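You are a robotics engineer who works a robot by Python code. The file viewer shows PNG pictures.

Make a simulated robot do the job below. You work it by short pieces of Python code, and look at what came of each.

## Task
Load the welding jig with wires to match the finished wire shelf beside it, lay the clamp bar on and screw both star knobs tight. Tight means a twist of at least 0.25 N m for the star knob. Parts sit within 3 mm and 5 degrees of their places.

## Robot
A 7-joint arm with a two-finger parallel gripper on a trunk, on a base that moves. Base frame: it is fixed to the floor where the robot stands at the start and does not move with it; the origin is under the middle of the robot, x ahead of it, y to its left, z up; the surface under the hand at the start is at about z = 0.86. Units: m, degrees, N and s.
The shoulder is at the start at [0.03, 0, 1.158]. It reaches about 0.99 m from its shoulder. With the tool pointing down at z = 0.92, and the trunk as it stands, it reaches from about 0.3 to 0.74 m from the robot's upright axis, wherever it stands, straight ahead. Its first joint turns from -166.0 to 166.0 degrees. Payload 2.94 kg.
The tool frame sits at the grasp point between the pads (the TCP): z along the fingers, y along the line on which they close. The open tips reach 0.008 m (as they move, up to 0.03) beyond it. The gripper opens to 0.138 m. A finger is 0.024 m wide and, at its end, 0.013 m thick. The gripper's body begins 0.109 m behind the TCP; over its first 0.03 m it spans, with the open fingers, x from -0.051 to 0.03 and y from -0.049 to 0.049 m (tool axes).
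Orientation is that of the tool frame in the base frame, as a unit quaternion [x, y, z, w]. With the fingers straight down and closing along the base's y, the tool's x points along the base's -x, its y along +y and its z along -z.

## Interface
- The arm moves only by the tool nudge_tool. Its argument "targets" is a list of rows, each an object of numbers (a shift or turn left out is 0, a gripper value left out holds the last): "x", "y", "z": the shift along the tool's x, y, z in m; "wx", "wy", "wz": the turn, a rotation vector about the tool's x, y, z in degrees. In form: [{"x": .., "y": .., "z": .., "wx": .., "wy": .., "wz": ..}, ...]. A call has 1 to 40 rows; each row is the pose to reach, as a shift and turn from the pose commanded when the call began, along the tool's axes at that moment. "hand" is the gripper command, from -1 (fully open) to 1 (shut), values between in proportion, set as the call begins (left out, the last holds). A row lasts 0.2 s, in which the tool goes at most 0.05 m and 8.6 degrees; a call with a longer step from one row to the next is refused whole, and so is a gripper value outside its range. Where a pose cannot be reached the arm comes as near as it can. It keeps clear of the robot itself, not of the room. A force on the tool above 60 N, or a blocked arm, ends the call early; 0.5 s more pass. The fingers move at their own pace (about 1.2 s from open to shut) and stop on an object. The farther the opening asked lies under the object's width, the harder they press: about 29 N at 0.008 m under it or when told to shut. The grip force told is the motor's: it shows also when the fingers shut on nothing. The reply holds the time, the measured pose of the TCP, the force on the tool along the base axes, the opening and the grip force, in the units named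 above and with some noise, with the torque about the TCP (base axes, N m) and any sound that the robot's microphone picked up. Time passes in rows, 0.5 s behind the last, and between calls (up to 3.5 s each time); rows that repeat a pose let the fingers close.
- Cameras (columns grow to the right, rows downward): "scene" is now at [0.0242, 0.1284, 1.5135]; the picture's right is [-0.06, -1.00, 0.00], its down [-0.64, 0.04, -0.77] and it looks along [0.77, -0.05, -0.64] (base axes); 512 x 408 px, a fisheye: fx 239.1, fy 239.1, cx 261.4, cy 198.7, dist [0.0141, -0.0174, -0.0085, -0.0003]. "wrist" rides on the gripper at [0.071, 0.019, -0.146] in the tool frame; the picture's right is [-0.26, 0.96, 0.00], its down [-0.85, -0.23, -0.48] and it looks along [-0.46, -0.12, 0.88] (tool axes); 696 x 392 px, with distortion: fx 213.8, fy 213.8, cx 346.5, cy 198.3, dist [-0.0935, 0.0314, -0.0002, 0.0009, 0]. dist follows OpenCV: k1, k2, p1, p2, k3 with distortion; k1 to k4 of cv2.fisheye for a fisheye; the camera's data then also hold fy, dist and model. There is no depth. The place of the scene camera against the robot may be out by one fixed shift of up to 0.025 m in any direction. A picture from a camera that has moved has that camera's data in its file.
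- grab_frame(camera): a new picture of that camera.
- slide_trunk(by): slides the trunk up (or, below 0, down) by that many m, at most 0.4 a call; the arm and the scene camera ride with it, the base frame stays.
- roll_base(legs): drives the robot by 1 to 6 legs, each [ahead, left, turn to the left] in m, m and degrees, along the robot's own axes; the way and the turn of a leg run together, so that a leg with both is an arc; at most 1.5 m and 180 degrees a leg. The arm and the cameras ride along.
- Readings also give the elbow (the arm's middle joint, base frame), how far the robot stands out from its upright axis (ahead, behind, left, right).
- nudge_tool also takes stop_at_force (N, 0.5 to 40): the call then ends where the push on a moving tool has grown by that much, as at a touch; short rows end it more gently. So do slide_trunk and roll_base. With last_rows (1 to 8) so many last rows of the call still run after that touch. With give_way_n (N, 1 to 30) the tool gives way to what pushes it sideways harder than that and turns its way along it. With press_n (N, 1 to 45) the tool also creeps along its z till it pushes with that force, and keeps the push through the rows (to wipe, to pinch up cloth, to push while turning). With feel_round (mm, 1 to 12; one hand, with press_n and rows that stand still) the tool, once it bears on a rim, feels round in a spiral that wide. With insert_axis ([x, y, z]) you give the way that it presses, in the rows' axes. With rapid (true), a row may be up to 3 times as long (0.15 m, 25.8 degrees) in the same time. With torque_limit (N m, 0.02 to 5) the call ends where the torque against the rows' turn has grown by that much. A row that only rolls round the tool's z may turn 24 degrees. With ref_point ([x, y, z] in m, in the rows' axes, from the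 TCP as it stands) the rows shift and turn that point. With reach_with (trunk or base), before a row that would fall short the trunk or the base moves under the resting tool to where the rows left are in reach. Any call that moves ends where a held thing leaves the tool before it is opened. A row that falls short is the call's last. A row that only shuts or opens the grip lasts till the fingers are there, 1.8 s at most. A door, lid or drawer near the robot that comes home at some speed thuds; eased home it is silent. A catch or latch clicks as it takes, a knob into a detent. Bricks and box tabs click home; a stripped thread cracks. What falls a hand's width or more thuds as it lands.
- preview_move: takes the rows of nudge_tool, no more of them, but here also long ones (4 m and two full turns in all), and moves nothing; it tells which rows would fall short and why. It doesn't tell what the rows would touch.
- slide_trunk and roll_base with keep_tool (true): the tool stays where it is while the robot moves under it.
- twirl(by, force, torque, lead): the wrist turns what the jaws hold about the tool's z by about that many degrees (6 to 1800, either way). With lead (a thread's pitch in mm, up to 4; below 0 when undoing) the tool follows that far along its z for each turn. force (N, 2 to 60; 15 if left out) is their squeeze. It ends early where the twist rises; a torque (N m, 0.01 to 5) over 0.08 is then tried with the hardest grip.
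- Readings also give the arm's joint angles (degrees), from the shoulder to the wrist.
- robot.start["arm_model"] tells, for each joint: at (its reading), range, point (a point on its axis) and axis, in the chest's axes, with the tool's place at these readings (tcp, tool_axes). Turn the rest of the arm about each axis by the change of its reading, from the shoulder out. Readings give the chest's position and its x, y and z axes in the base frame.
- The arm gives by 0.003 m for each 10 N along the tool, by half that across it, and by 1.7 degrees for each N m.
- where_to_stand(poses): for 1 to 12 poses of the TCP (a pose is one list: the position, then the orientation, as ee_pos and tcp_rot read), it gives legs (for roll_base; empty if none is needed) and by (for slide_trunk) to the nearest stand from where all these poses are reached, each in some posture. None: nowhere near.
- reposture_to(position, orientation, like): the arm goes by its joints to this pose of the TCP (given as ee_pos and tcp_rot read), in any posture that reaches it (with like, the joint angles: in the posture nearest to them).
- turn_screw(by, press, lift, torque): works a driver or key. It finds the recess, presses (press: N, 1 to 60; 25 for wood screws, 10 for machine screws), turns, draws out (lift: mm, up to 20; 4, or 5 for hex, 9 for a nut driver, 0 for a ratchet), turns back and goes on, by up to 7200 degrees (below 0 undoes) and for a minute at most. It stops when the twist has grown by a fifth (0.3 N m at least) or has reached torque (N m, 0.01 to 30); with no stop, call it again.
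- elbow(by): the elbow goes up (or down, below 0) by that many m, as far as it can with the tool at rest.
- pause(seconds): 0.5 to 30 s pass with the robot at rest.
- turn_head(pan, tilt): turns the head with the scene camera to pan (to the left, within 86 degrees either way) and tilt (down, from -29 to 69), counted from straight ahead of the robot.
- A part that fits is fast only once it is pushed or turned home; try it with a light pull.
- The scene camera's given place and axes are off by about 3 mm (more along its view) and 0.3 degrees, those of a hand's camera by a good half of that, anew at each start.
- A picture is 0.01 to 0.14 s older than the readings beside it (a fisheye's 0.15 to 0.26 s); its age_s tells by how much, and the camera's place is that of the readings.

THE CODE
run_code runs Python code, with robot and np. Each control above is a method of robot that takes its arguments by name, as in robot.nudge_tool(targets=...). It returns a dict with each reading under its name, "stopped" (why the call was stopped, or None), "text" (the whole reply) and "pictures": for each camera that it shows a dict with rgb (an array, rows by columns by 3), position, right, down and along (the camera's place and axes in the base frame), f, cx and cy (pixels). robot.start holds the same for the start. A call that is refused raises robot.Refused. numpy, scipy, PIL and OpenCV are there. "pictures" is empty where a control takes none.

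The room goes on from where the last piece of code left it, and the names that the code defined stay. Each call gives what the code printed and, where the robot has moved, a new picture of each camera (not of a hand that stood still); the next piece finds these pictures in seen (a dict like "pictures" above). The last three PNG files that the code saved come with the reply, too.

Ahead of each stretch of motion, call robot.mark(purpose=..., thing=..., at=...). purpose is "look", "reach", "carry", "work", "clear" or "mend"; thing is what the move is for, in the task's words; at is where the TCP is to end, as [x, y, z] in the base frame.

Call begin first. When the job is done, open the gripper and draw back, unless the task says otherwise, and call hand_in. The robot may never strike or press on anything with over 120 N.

Request:
begin()

```text
The code runs in /workdir/runs/start0.
clock: 0.0
ee_pos: [0.4226, -0.2032, 1.1381]
tcp_rot: [0.001, 1.0, 0.0, 0.0]
force: [-0.2, 0.0, -0.4]
ft_torque: [0.02, -0.04, 0.02]
gripper_width: 0.138
grip_force: 0.0
joint angles: [46.5, 12.0, 22.2, 100.0, -4.8, 69.0, -23.0]
elbow: [0.1113, -0.0663, 1.5005]
trunk travel left (down, up): [-0.378, 0.076]
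robot x, y, heading: [-0.0004, 0.0015, -0.2]
stands out: [0.474, 0.283, 0.283, 0.296]
chest position: [0.0004, 0.0001, 1.1575]
chest axes: [[1.0, 0.0, 0.0], [0.0, 1.0, 0.0], [0.0, 0.0, 1.0]]
head pan, tilt: [-3.6, 39.7]
at 0 s; pictures: scene, wrist
```

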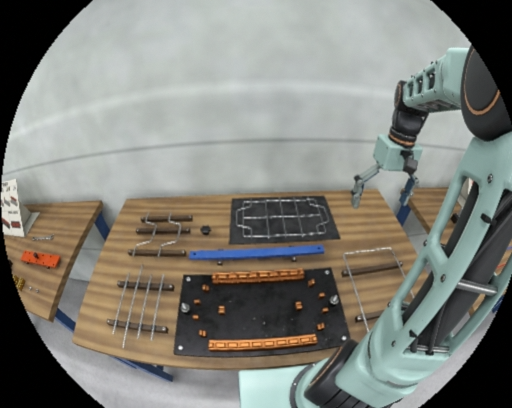

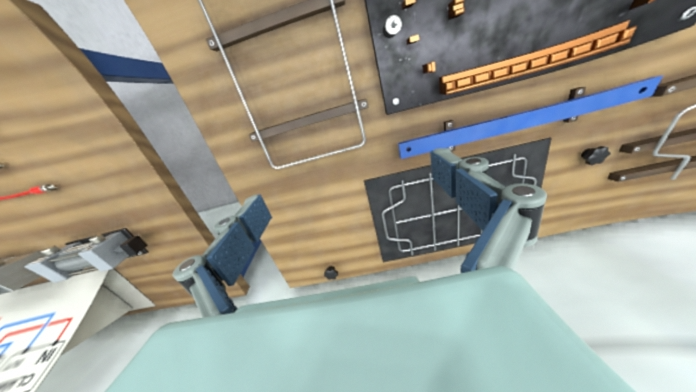

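```python
import cv2, json
from PIL import Image
S=robot.start
for k,v in S.items():
    if k!='pictures': print(k, v)
for c,p in S['pictures'].items():
    print(c,{k:(v if k!='rgb' else v.shape) for k,v in p.items()})
def save(img,name,box=None,sc=3):
    if box is not None: img=img[box[1]:box[3],box[0]:box[2]]
    Image.fromarray(cv2.resize(img,None,fx=sc,fy=sc,interpolation=cv2.INTER_CUBIC)).save(name)
save(S['pictures']['scene']['rgb'],'a.png',(70,180,430,380),4.5)
save(S['pictures']['wrist']['rgb'],'b.png',None,2.4)
```

```text
stopped None
text clock: 0.0
ee_pos: [0.4226, -0.2032, 1.1381]
tcp_rot: [0.001, 1.0, 0.0, 0.0]
force: [-0.2, 0.0, -0.4]
ft_torque: [0.02, -0.04, 0.02]
gripper_width: 0.138
grip_force: 0.0
joint angles: [46.5, 12.0, 22.2, 100.0, -4.8, 69.0, -23.0]
elbow: [0.1113, -0.0663, 1.5005]
trunk travel left (down, up): [-0.378, 0.076]
robot x, y, heading: [-0.0004, 0.0015, -0.2]
stands out: [0.474, 0.283, 0.283, 0.296]
chest position: [0.0004, 0.0001, 1.1575]
chest axes: [[1.0, 0.0, 0.0], [0.0, 1.0, 0.0], [0.0, 0.0, 1.0]]
head pan, tilt: [-3.6, 39.7]
clock 0.0
ee_pos [0.4226, -0.2032, 1.1381]
tcp_rot [0.001, 1.0, 0.0, 0.0]
force [-0.2, 0.0, -0.4]
ft_torque [0.02, -0.04, 0.02]
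gripper_width 0.138
grip_force 0.0
joint angles [46.5, 12.0, 22.2, 100.0, -4.8, 69.0, -23.0]
elbow [0.1113, -0.0663, 1.5005]
trunk travel left (down, up) [-0.378, 0.076]
robot x, y, heading [-0.0004, 0.0015, -0.2]
stands out [0.474, 0.283, 0.283, 0.296]
chest position [0.0004, 0.0001, 1.1575]
chest axes [[1.0, 0.0, 0.0], [0.0, 1.0, 0.0], [0.0, 0.0, 1.0]]
head pan, tilt [-3.6, 39.7]
arm_model {'at': [46.54, 11.97, 22.22, 99.98, -4.83, 68.99, -23.0], 'range': [[-164.0, 164.0], [-84.0, 118.0], [-147.0, 147.0], [2.0, 147.0], [-164.0, 164.0], [-115.0, 115.0], [-172.0, 172.0]], 'point': [[0.03, 0.0, -0.14], [0.03, 0.0, 0.0], [0.0454, -0.0163, 0.1057], [0.1121, -0.0678, 0.3456], [0.2184, -0.1161, 0.3373], [0.4229, -0.203, 0.2519], [0.4229, -0.203, 0.1819]], 'axis': [[0.0, 0.0, -1.0], [0.7259, 0.6879, 0.0], [0.1426, -0.1505, 0.9783], [0.4174, 0.9053, 0.0784], [0.8592, -0.3651, -0.3585], [0.391, 0.9204, -0.0002], [-0.0001, -0.0002, -1.0]], 'slides': [False, False, False, False, False, False, False], 'tcp': [0.4228, -0.203, -0.0201], 'tool_axes': [[-1.0, 0.0002, 0.0001], [0.0002, 1.0, -0.0002], [-0.0001, -0.0002, -1.0]]}
scene {'position': array([0.0242, 0.1284, 1.5135]), 'right': array([-0.0636, -0.998 ,  0.    ]), 'down': array([-0.6381,  0.0407, -0.7689]), 'along': array([ 0.7673, -0.0489, -0.6394]), 'f': 239.1, 'cx': 261.4, 'cy': 198.7, 'fy': 239.1, 'dist': array([ 0.0141, -0.0174, -0.0085, -0.0003]), 'model': 'fisheye', 'age_s': 0.217, 'rgb': (408, 512, 3)}
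wrist {'position': array([ 0.3528, -0.1837,  1.2835]), 'right': array([2.633e-01, 9.647e-01, 8.000e-04]), 'down': array([ 0.8483, -0.2319,  0.4761]), 'along': array([ 0.4595, -0.1248, -0.8794]), 'f': 213.8, 'cx': 346.5, 'cy': 198.3, 'fy': 213.8, 'dist': array([-0.0935,  0.0314, -0.0002,  0.0009,  0.    ]), 'model': 'radial', 'age_s': 0.023, 'rgb': (392, 696, 3)}
at 0 s; pictures: a.png, b.png
```

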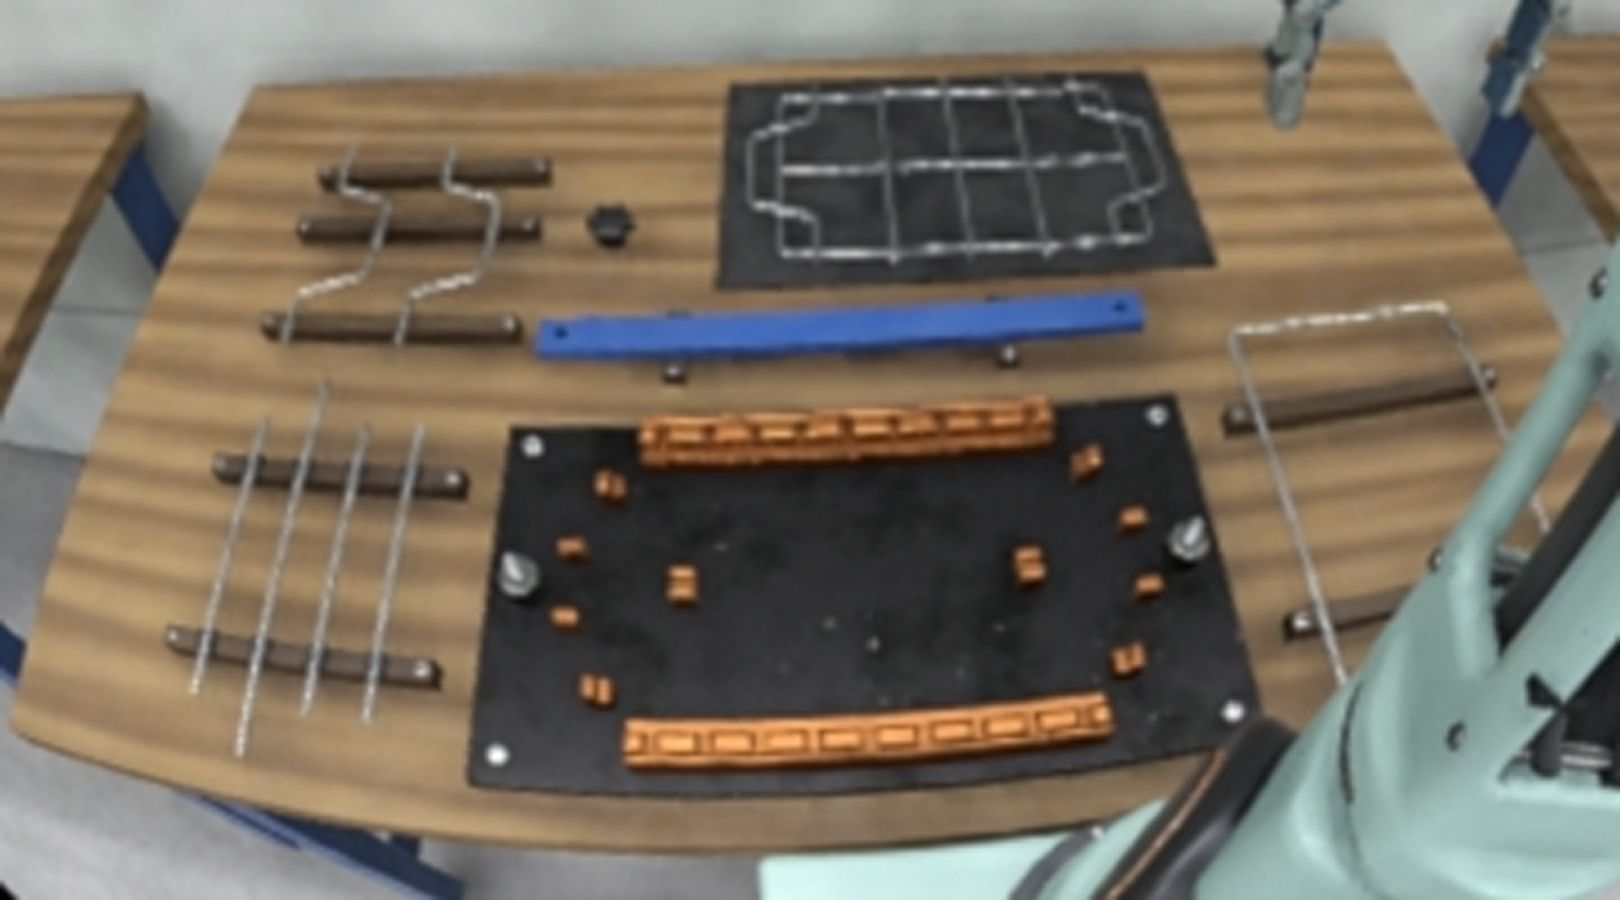

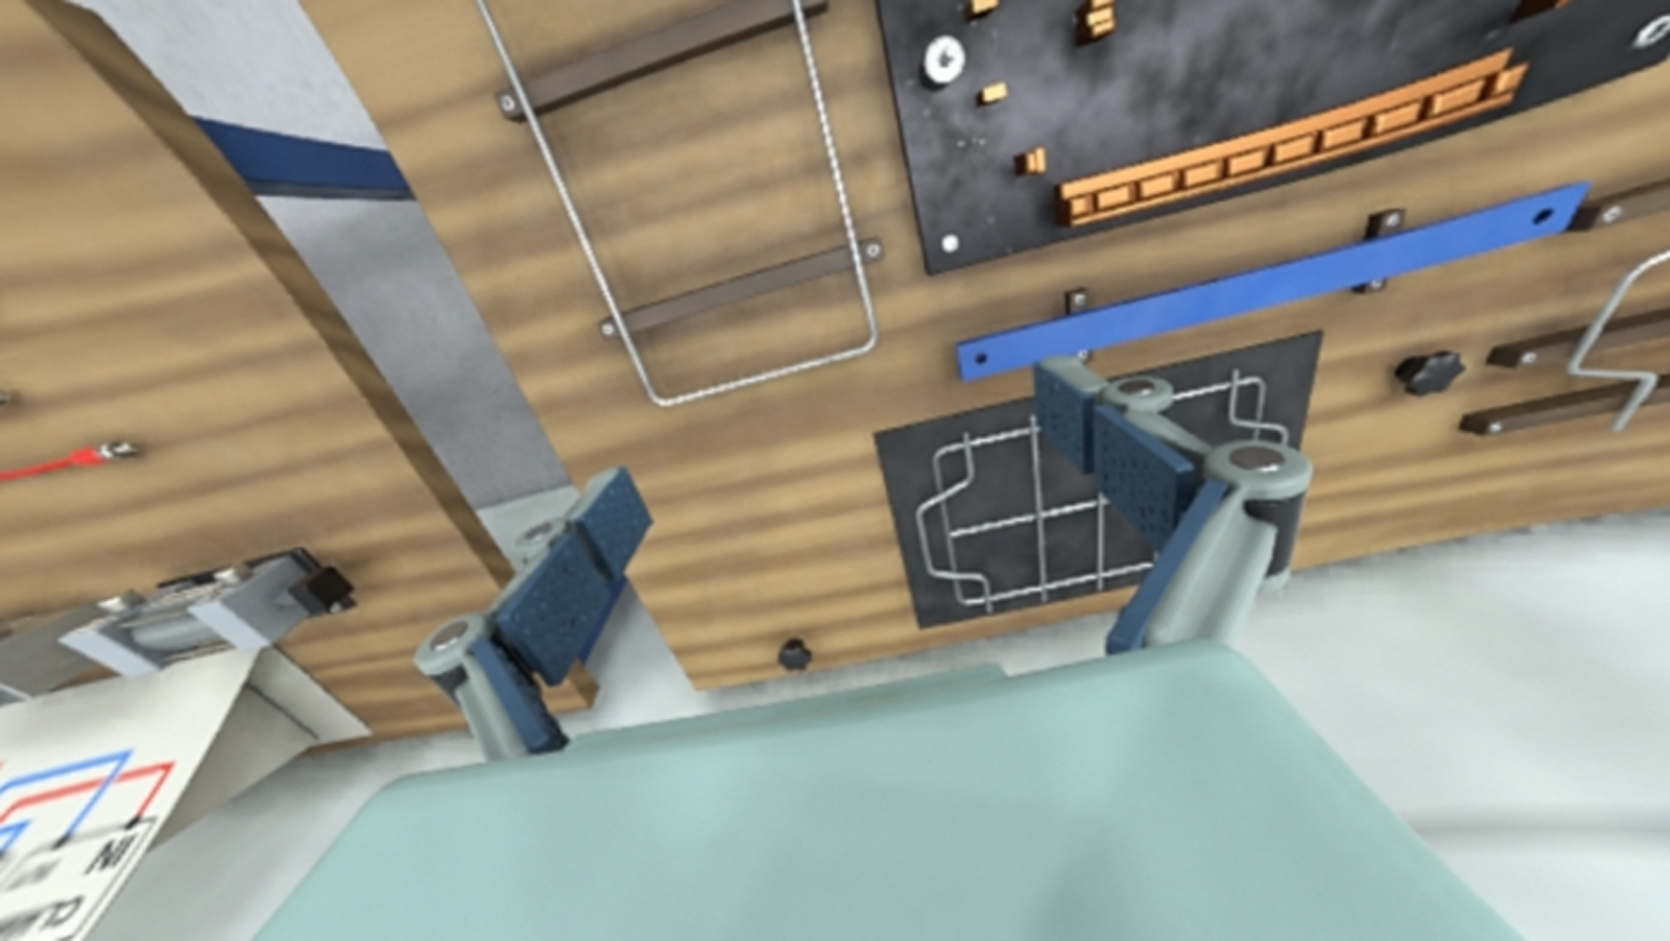

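```python
from scipy.spatial.transform import Rotation as Rot
def Rm(p): return np.array([p['right'],p['down'],p['along']],float)
def proj(p,P):
    P=np.asarray(P,float); sh=P.shape[:-1]
    c=(P.reshape(-1,3)-p['position'])@Rm(p).T
    d=p['dist']
    if p['model']=='fisheye':
        r=np.hypot(c[:,0],c[:,1]); th=np.arctan2(r,c[:,2])
        td=th*(1+d[0]*th**2+d[1]*th**4+d[2]*th**6+d[3]*th**8)
        s=td/np.maximum(r,1e-9); x=c[:,0]*s;y=c[:,1]*s
    else:
        z=np.maximum(c[:,2],1e-4);a=c[:,0]/z;b=c[:,1]/z;r2=a*a+b*b
        k=1+d[0]*r2+d[1]*r2*r2+d[4]*r2**3
        x=a*k+2*d[2]*a*b+d[3]*(r2+2*a*a); y=b*k+d[2]*(r2+2*b*b)+2*d[3]*a*b
    return np.stack([p['f']*x+p['cx'],p['fy']*y+p['cy']],-1).reshape(sh+(2,))
def ray(p,uv):
    uv=np.asarray(uv,float).reshape(-1,1,2)
    K=np.array([[p['f'],0,p['cx']],[0,p['fy'],p['cy']],[0,0,1]])
    if p['model']=='fisheye': n=cv2.fisheye.undistortPoints(uv,K,np.array(p['dist'],float))
    else: n=cv2.undistortPointsIter(uv,K,np.array(p['dist'],float),None,None,(3,100,1e-10))
    n=n.reshape(-1,2); v=np.c_[n,np.ones(len(n))]@Rm(p)
    return v/np.linalg.norm(v,axis=1,keepdims=True)
def onz(p,uv,z):
    v=ray(p,uv); t=(z-p['position'][2])/v[:,2]
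    return p['position']+v*t[:,None]
def tri(obs):
    A=np.zeros((3,3));b=np.zeros(3)
    for p,uv in obs:
        v=ray(p,uv)[0];M=np.eye(3)-np.outer(v,v);A+=M;b+=M@p['position']
    X=np.linalg.solve(A,b)
    return X,[np.round(proj(p,X)-uv,2) for p,uv in obs]
def grab(cam,n=8):
    acc=[];ps=[]
    for i in range(n):
        r=robot.grab_frame(camera=cam)
        p=r['pictures'][cam] if 'pictures' in r else r
        acc.append(p['rgb'].astype(np.float32));ps.append(p)
    q=dict(ps[-1]); q['rgb']=np.clip(np.mean(acc,0),0,255).astype(np.uint8); q['flt']=np.mean(acc,0)
    for k in ('position','right','down','along'): q[k]=np.mean([p[k] for p in ps],0)
    return q
def ortho(p,z,xr,yr,res=0.0005,name=None,grid=0.05,marks=(),gain=1.0):
    xs=np.arange(xr[1],xr[0],-res); ys=np.arange(yr[1],yr[0],-res)
    Y,X=np.meshgrid(ys,xs); uv=proj(p,np.stack([X,Y,np.full_like(X,z)],-1)).astype(np.float32)
    im=cv2.remap(p['rgb'],uv[...,0],uv[...,1],cv2.INTER_CUBIC)
    if gain!=1: im=np.clip(255*(im/255.)**(1/gain),0,255).astype(np.uint8)
    im=np.ascontiguousarray(im)
    if grid:
        for x in np.arange(np.ceil(xr[0]/grid)*grid,xr[1],grid):
            r=int(round((xr[1]-x)/res)); cv2.line(im,(0,r),(12,r),(255,255,0),1); cv2.putText(im,'%.3f'%x,(14,r+4),0,0.45,(255,255,0),1)
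            for y in np.arange(np.ceil(yr[0]/grid)*grid,yr[1],grid):
                c=int(round((yr[1]-y)/res)); cv2.drawMarker(im,(c,r),(0,255,255),0,5,1)
        for y in np.arange(np.ceil(yr[0]/grid)*grid,yr[1],grid):
            c=int(round((yr[1]-y)/res)); cv2.line(im,(c,0),(c,12),(255,255,0),1); cv2.putText(im,'%.3f'%y,(c-20,26),0,0.45,(255,255,0),1)
    for m in marks:
        cv2.drawMarker(im,(int(round((yr[1]-m[1])/res)),int(round((xr[1]-m[0])/res))),(255,0,0),0,9,1)
    if name: Image.fromarray(im).save(name)
    return im
sc0=grab('scene',10); w0=grab('wrist',10)
print({k:sc0[k] for k in ('position','along')},w0['position'])
ortho(sc0,0.86,(0.2,0.9),(-0.45,0.65),0.0007,'a.png')
ortho(w0,0.86,(0.2,0.9),(-0.45,0.65),0.0007,'b.png')
save(sc0['rgb'],'c.png',(220,190,345,250),12)
```

```text
{'position': array([0.0242, 0.1284, 1.5135]), 'along': array([ 0.7673, -0.0489, -0.6394])} [ 0.3528 -0.1837  1.2835]
at 0 s; pictures: a.png, b.png, c.png
```

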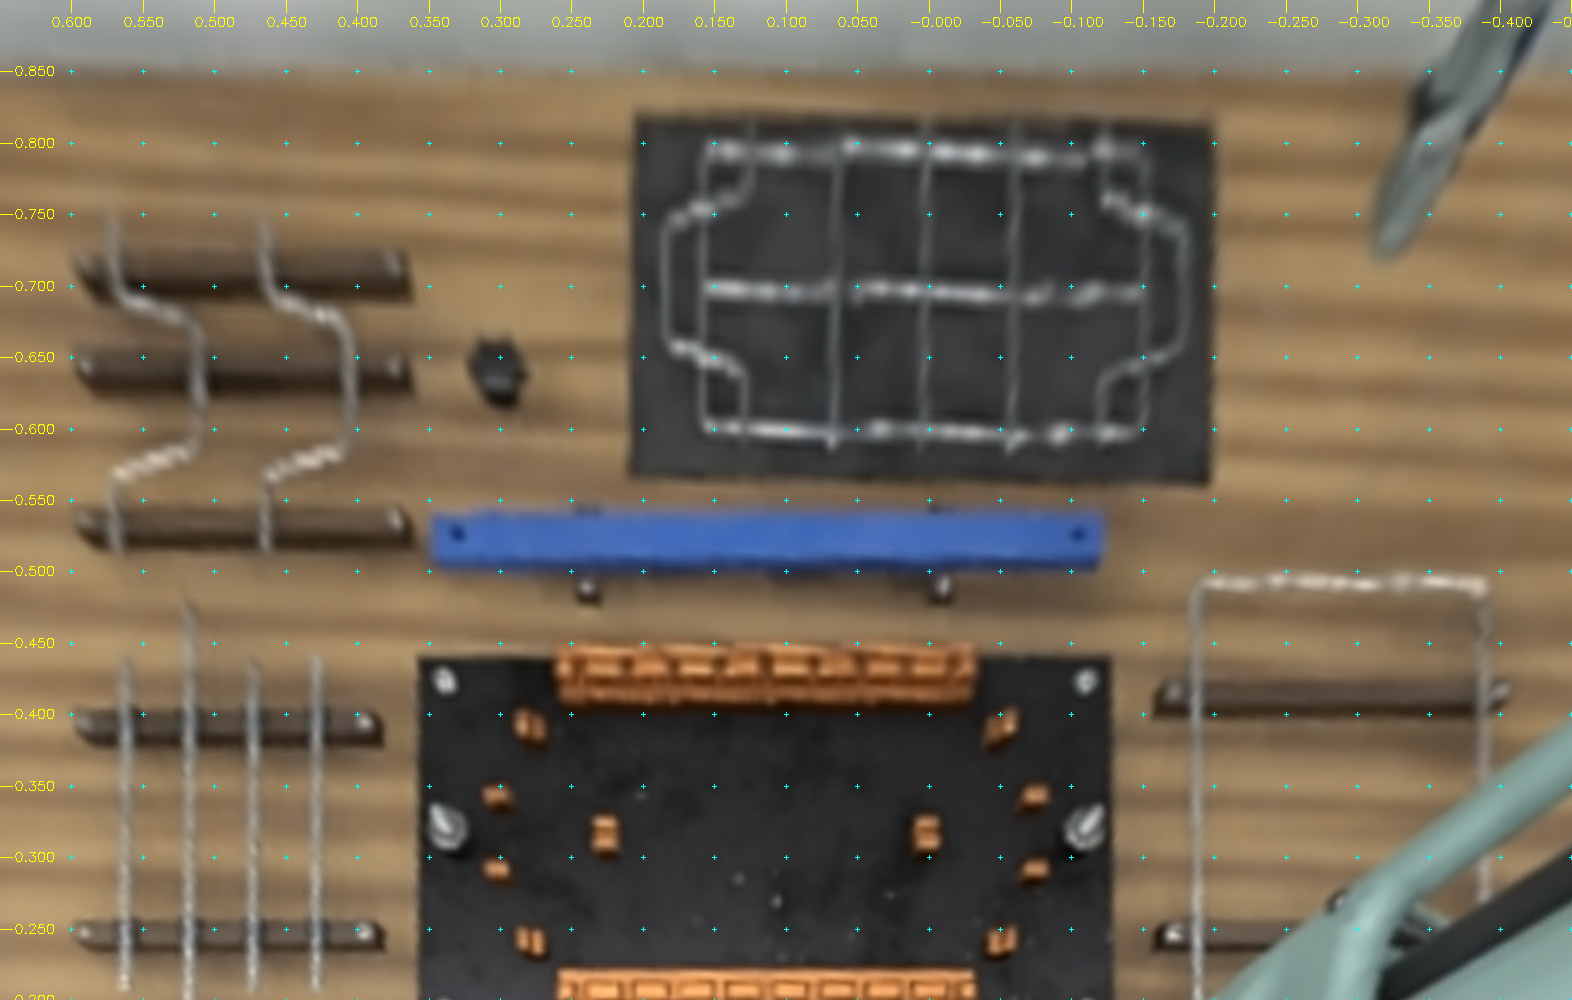

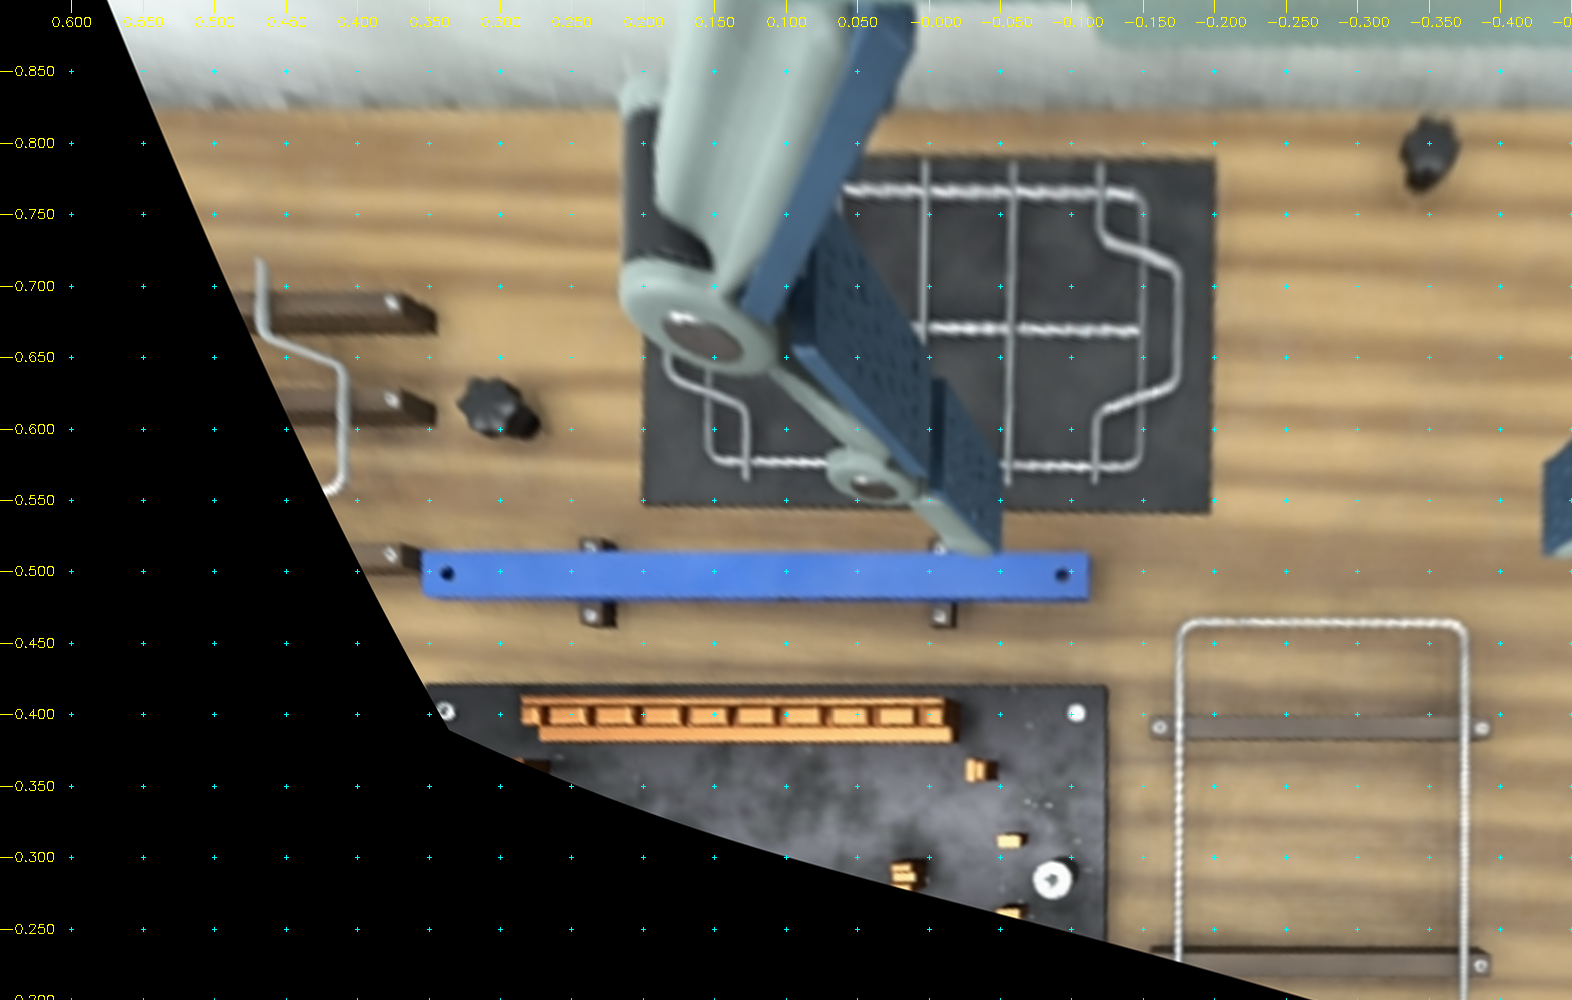

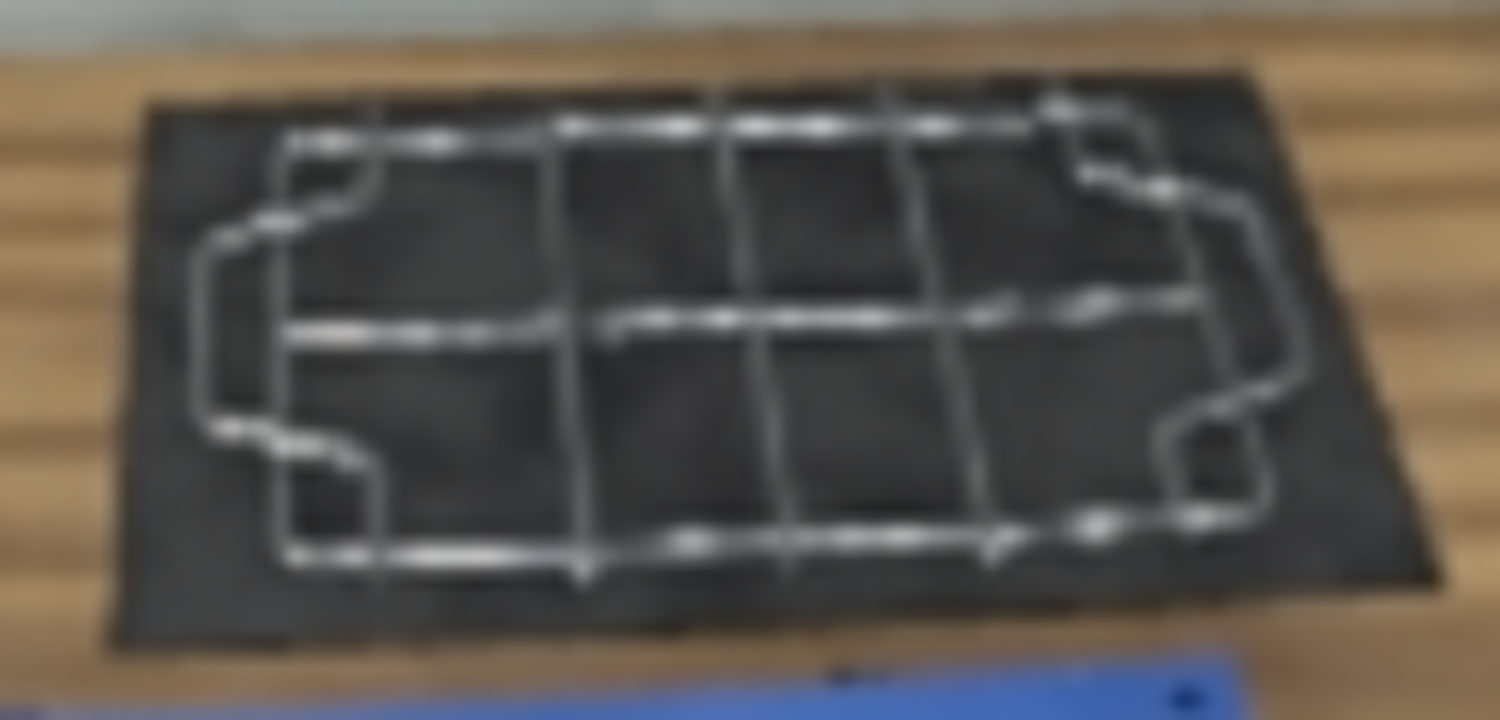

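```python
save(w0['rgb'],'a.png',(360,0,660,130),5.5)
ortho(sc0,0.88,(0.12,0.47),(-0.15,0.38),0.00035,'b.png')
save(w0['rgb'],'c.png',(355,130,565,270),7)
r=robot.grab_frame(camera='wrist'); print(r.keys()); print(r['text'])
def Rdown(yaw):  # yaw 0: tool x = -base x, tool y= +base y
    return Rot.from_euler('z',yaw,degrees=True)*Rot.from_quat([0,1,0,0])
def pose(p,yaw): return list(map(float,p))+list(map(float,Rdown(yaw).as_quat()))
for ps in ([pose((0.46,-0.265,0.89),90),pose((0.285,-0.035,0.89),0),pose((0.285,0.115,0.89),0),pose((0.295,0.54,0.89),0)],
           [pose((0.6,0.49,0.89),0),pose((0.285,-0.06,0.89),0),pose((0.285,0.29,0.89),0),pose((0.295,0.54,0.89),0)],
           [pose((0.77,-0.34,0.89),0),pose((0.285,-0.1,0.92),0)]):
    print(robot.where_to_stand(poses=ps)['text'])
```

```text
dict_keys(['stopped', 'text', 'taken', 'pictures'])
taken
legs: [[0.0, 0.075, 0.0]]
by: -0.1
legs: [[0.0, 0.375, 0.0]]
by: 0.0
legs: [[0.225, -0.075, 0.0], [0.0, 0.0, 60.0]]
by: -0.3
at 0 s; pictures: scene, wrist, a.png, b.png, c.png
```

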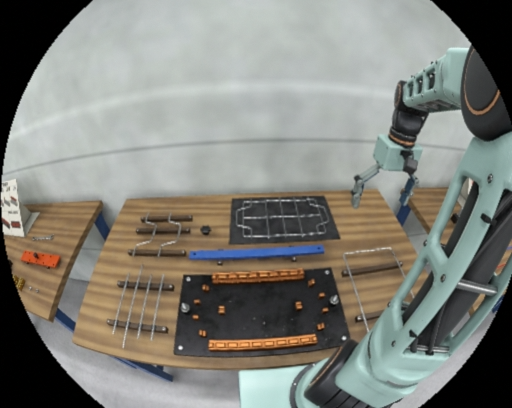

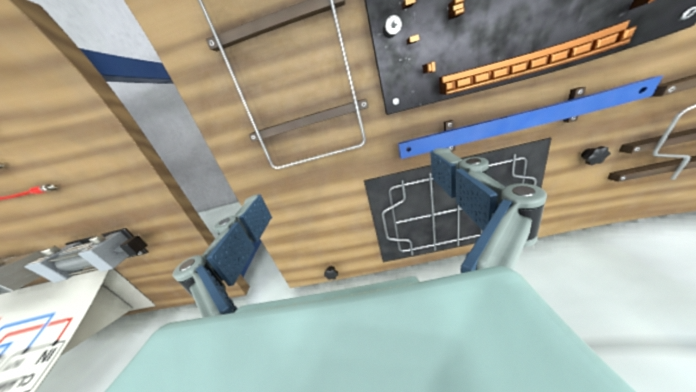

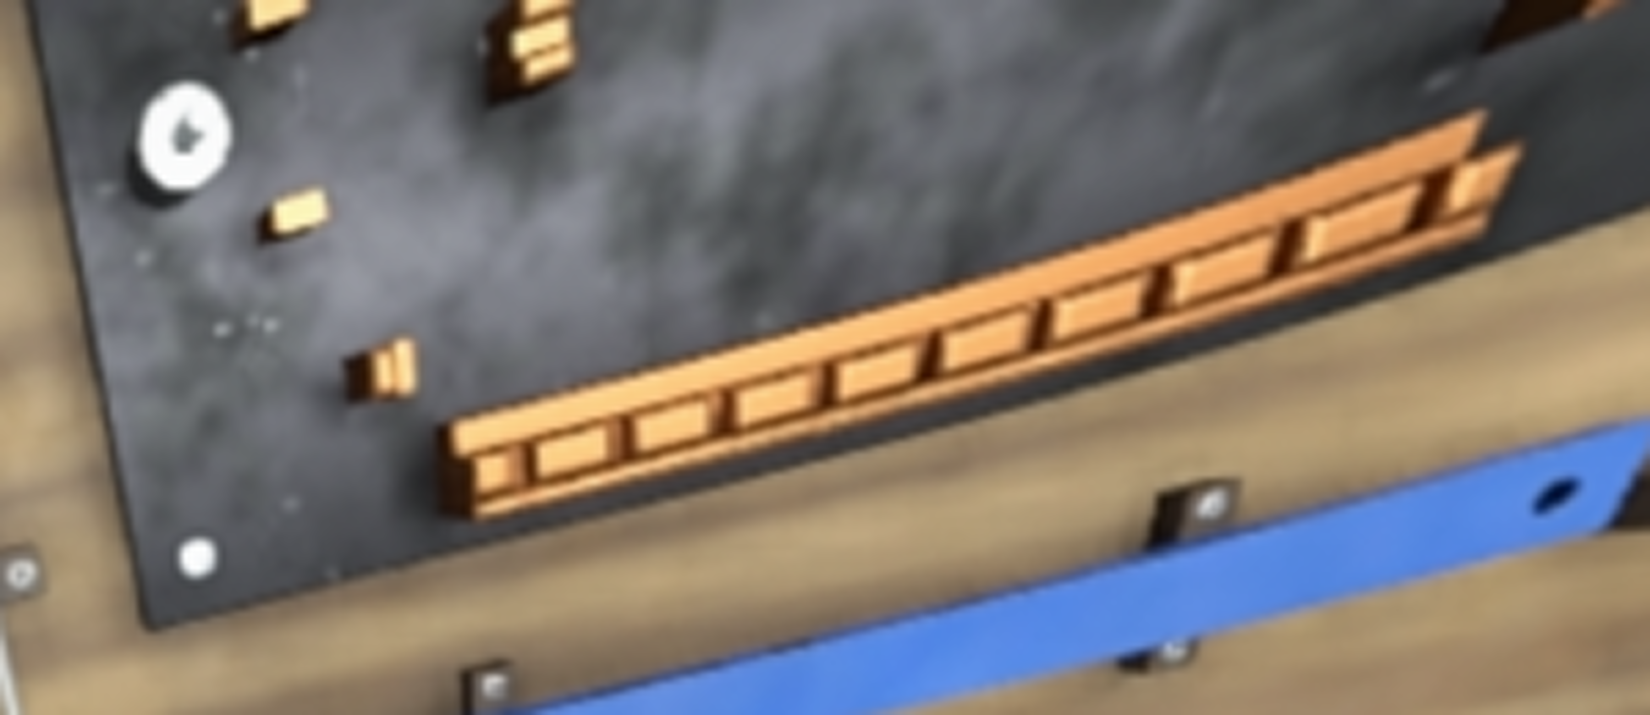

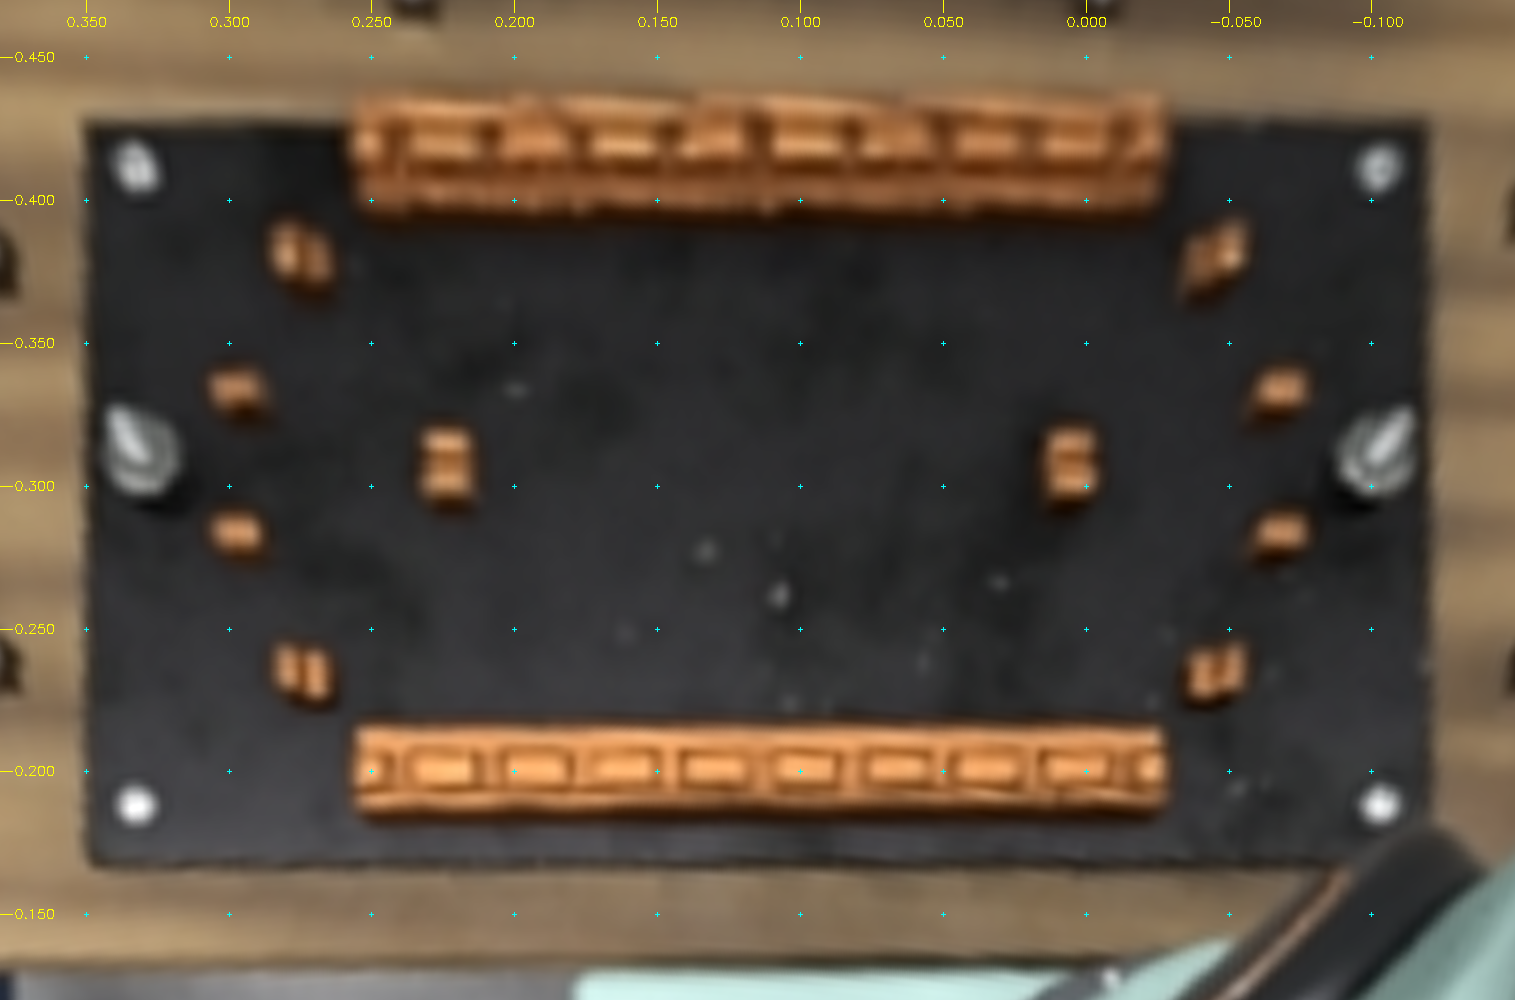

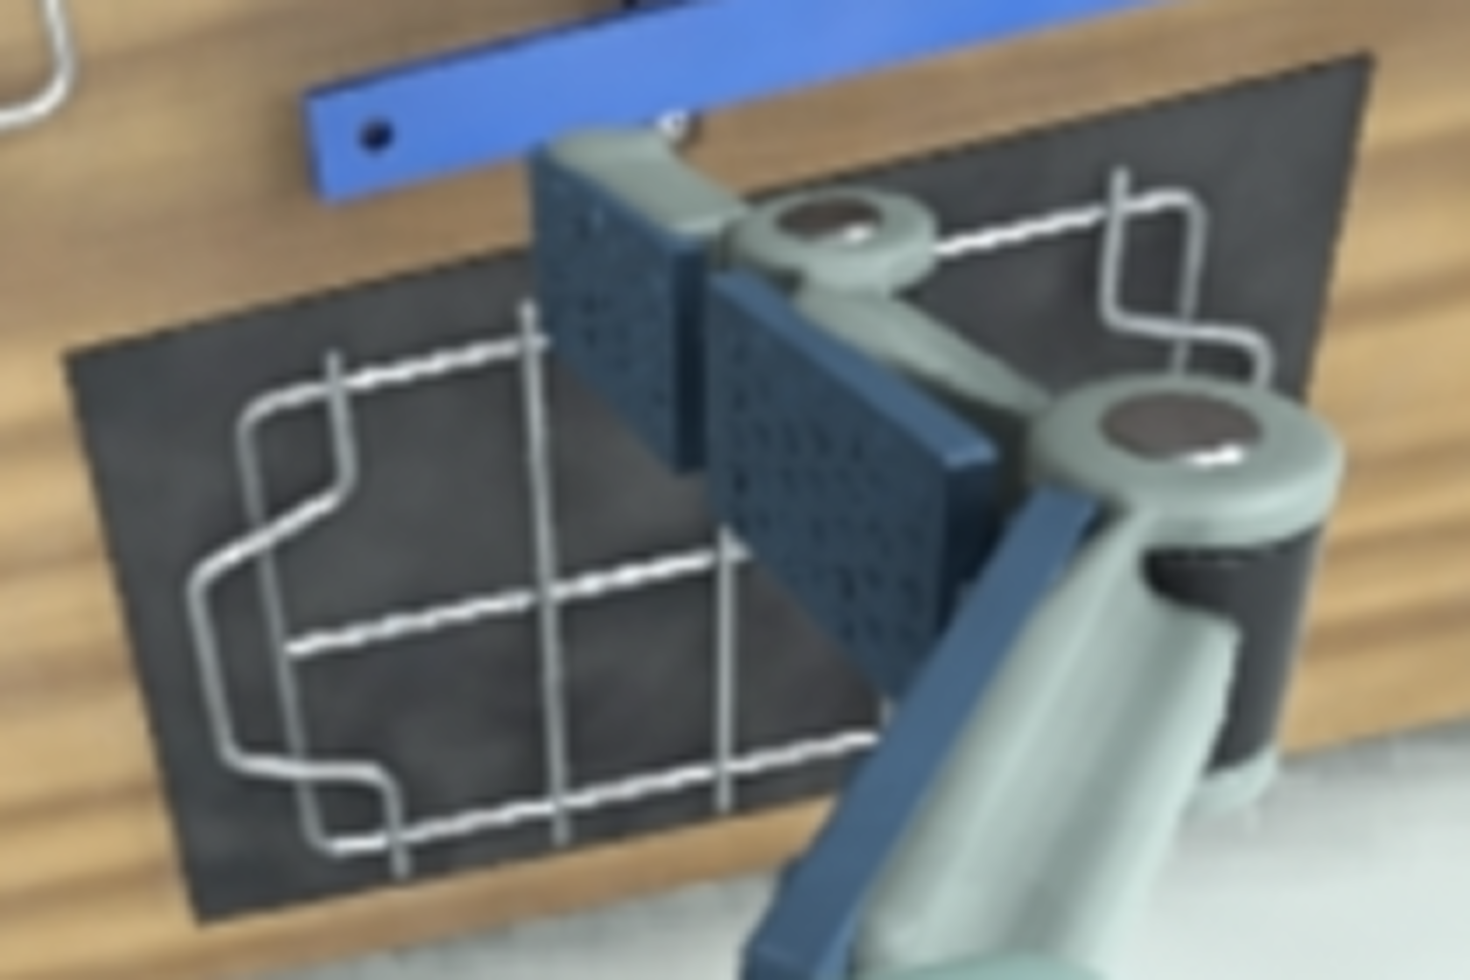

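```python
save(sc0['rgb'],'a.png',(0,170,512,408),3.2)
ortho(sc0,0.0,(-0.3,1.3),(-1.0,1.3),0.0016,'b.png',grid=0.2)
ortho(w0,0.86,(0.1,0.95),(-0.8,0.1),0.0008,'c.png')
AM=S['arm_model']
def fk(q):
    T=np.eye(4)
    pts=[]
    for a,pt,ax,qq in zip(AM['at'],AM['point'],AM['axis'],q):
        pts.append((T@np.r_[pt,1])[:3])
        ax=np.array(ax)/np.linalg.norm(ax);R=Rot.from_rotvec(ax*np.radians(qq-a)).as_matrix()
        M=np.eye(4);M[:3,:3]=R;M[:3,3]=np.array(pt)-R@np.array(pt);T=T@M
    return (T@np.r_[AM['tcp'],1])[:3],T[:3,:3]@np.array(AM['tool_axes']).T,pts
print(fk([0]*7))
```

```text
(array([3.01245504e-02, 4.79519229e-05, 9.81984115e-01]), array([[ 1.00000002e+00,  1.67691776e-05, -8.62232510e-05],
       [-1.67885991e-05,  1.00000004e+00,  6.68979669e-06],
       [ 8.61833633e-05, -6.70835092e-06,  1.00000002e+00]]), [array([ 0.03,  0.  , -0.14]), array([0.03, 0.  , 0.  ]), array([ 3.00145776e-02, -3.39075771e-05,  1.08052481e-01]), array([ 6.42686332e-02, -2.43124931e-06,  3.60004478e-01]), array([ 3.00353267e-02, -1.08070309e-05,  4.71939953e-01]), array([ 3.00691642e-02, -9.87279798e-06,  7.09984106e-01]), array([3.00621587e-02, 6.21788384e-06, 7.79984104e-01])])
at 0 s; pictures: a.png, b.png, c.png
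```

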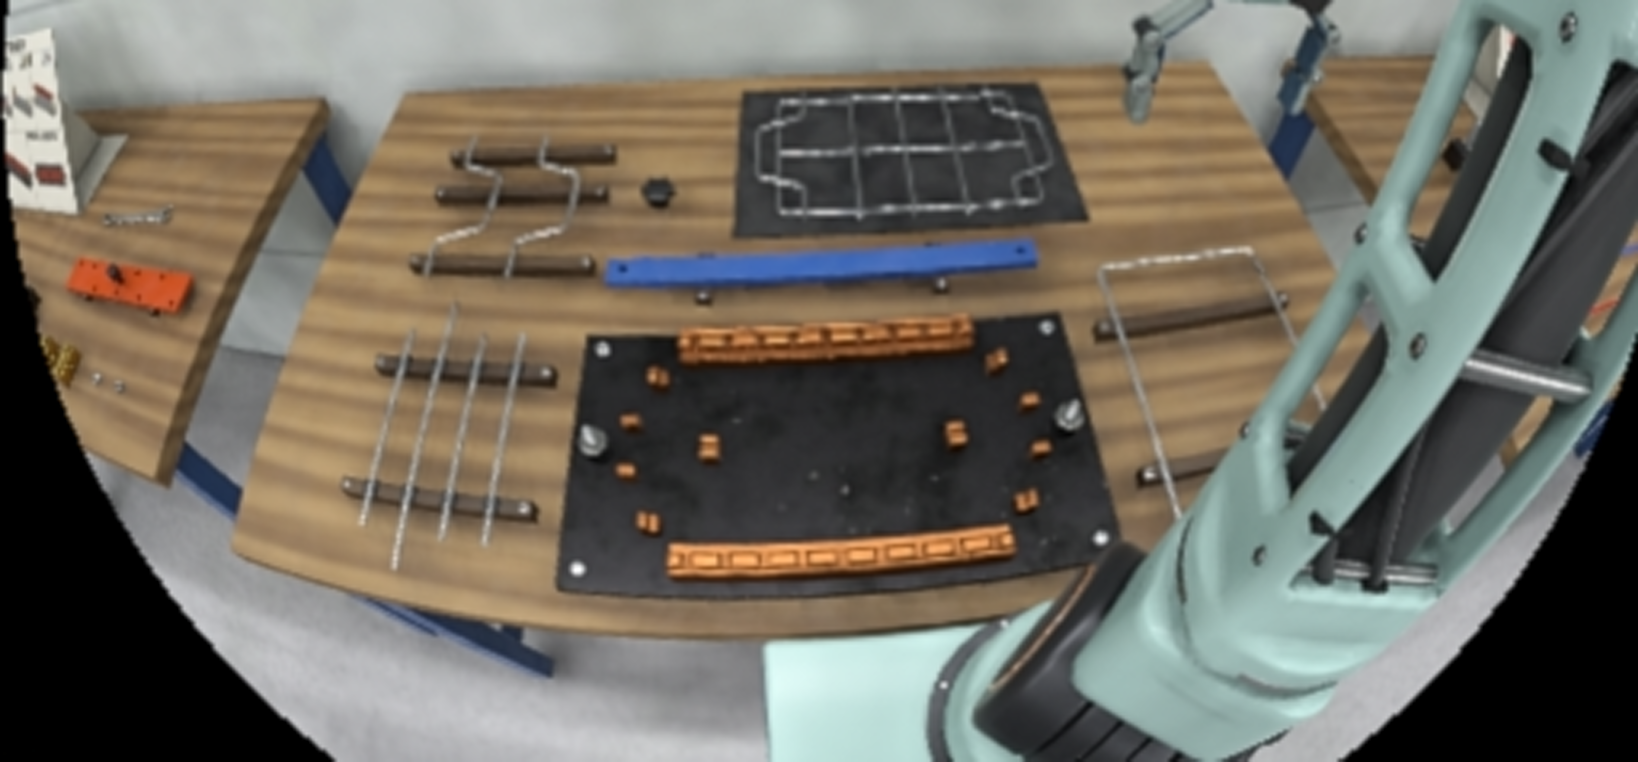

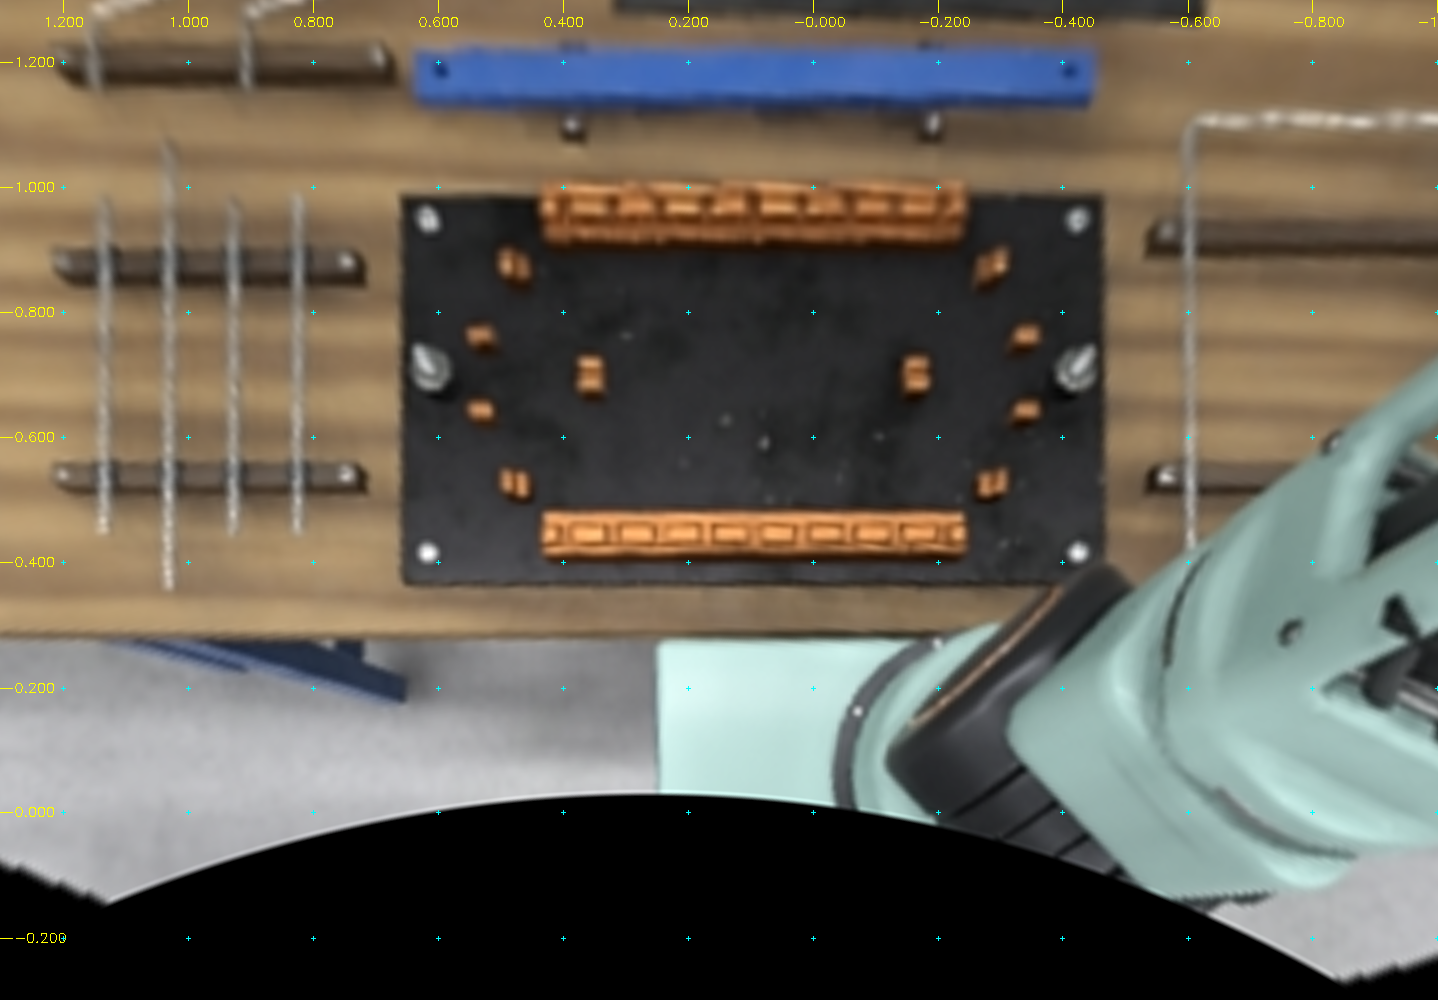

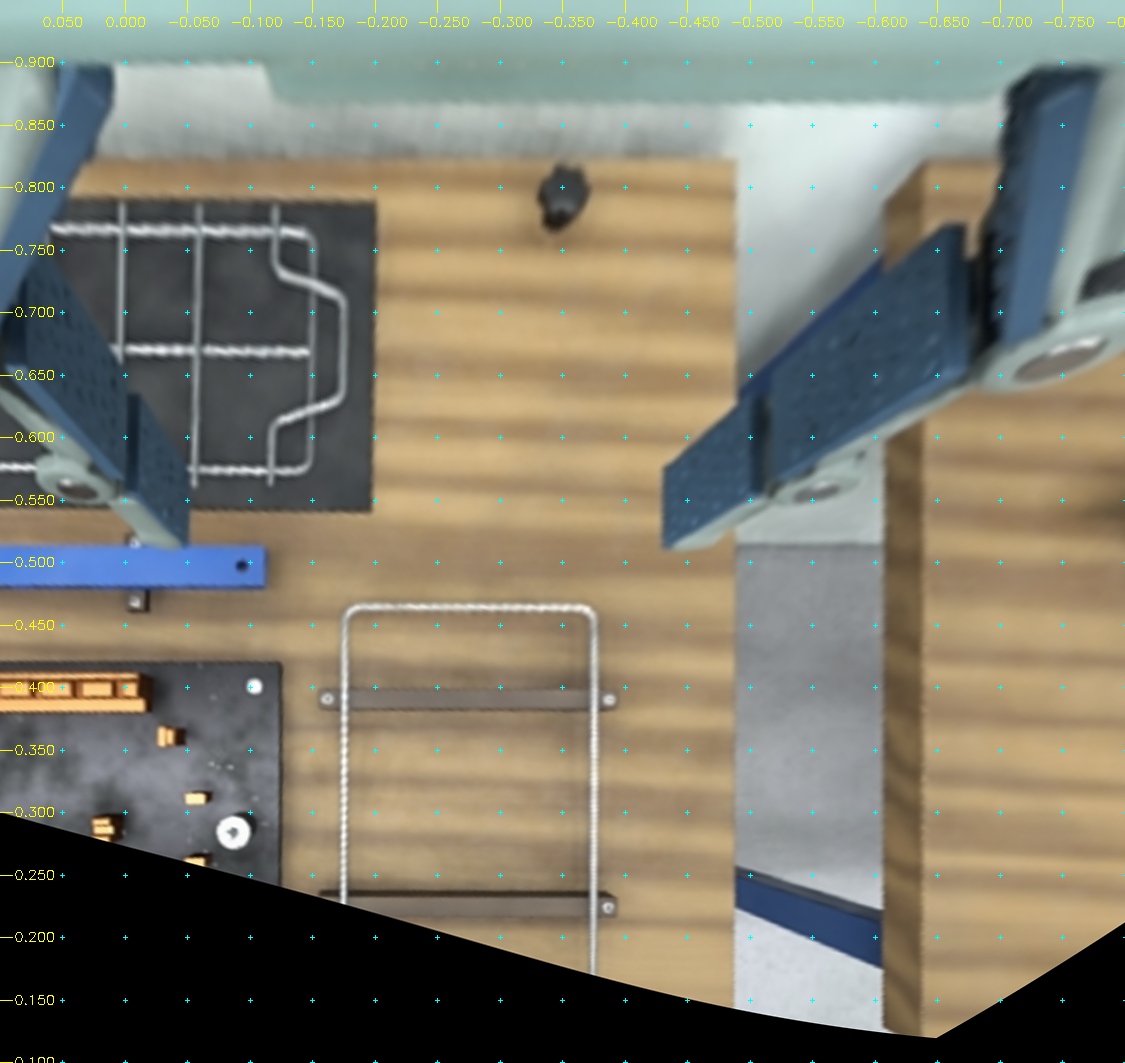

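```python
robot.mark(purpose="reach",thing="frame wire",at=[0.455,-0.26,0.89])
r=robot.roll_base(legs=[[-0.07,0.19,0]])
print(r['text'])
sc1=grab('scene',10); w1=grab('wrist',10)
print(w1['position'],w1['along'],w1['right'])
save(w1['rgb'],'a.png',None,2.4)
ortho(w1,0.86,(0.1,0.85),(-0.45,0.65),0.0007,'b.png')
ortho(sc1,0.86,(0.1,0.85),(-0.45,0.65),0.0007,'c.png')
```

```text
clock: 2.4
ee_pos: [0.3528, -0.0137, 1.1377]
tcp_rot: [0.001, 1.0, 0.0, 0.0]
force: [0.0, -0.3, 0.2]
ft_torque: [0.01, 0.0, -0.03]
gripper_width: 0.138
grip_force: 0.1
joint angles: [46.5, 12.0, 22.2, 100.0, -4.9, 69.0, -23.0]
elbow: [0.042, 0.1213, 1.5032]
trunk travel left (down, up): [-0.378, 0.076]
robot x, y, heading: [-0.0733, 0.1907, 0.1]
stands out: [0.474, 0.283, 0.283, 0.296]
chest position: [-0.0701, 0.1896, 1.157]
chest axes: [[1.0, -0.0015, -0.0001], [0.0015, 1.0, 0.0002], [0.0001, -0.0002, 1.0]]
head pan, tilt: [-3.6, 39.7]
[0.2821 0.006  1.2824] [ 0.4593 -0.125  -0.8794] [0.2626 0.9649 0.    ]
at 2 s; pictures: scene, wrist, a.png, b.png, c.png
```

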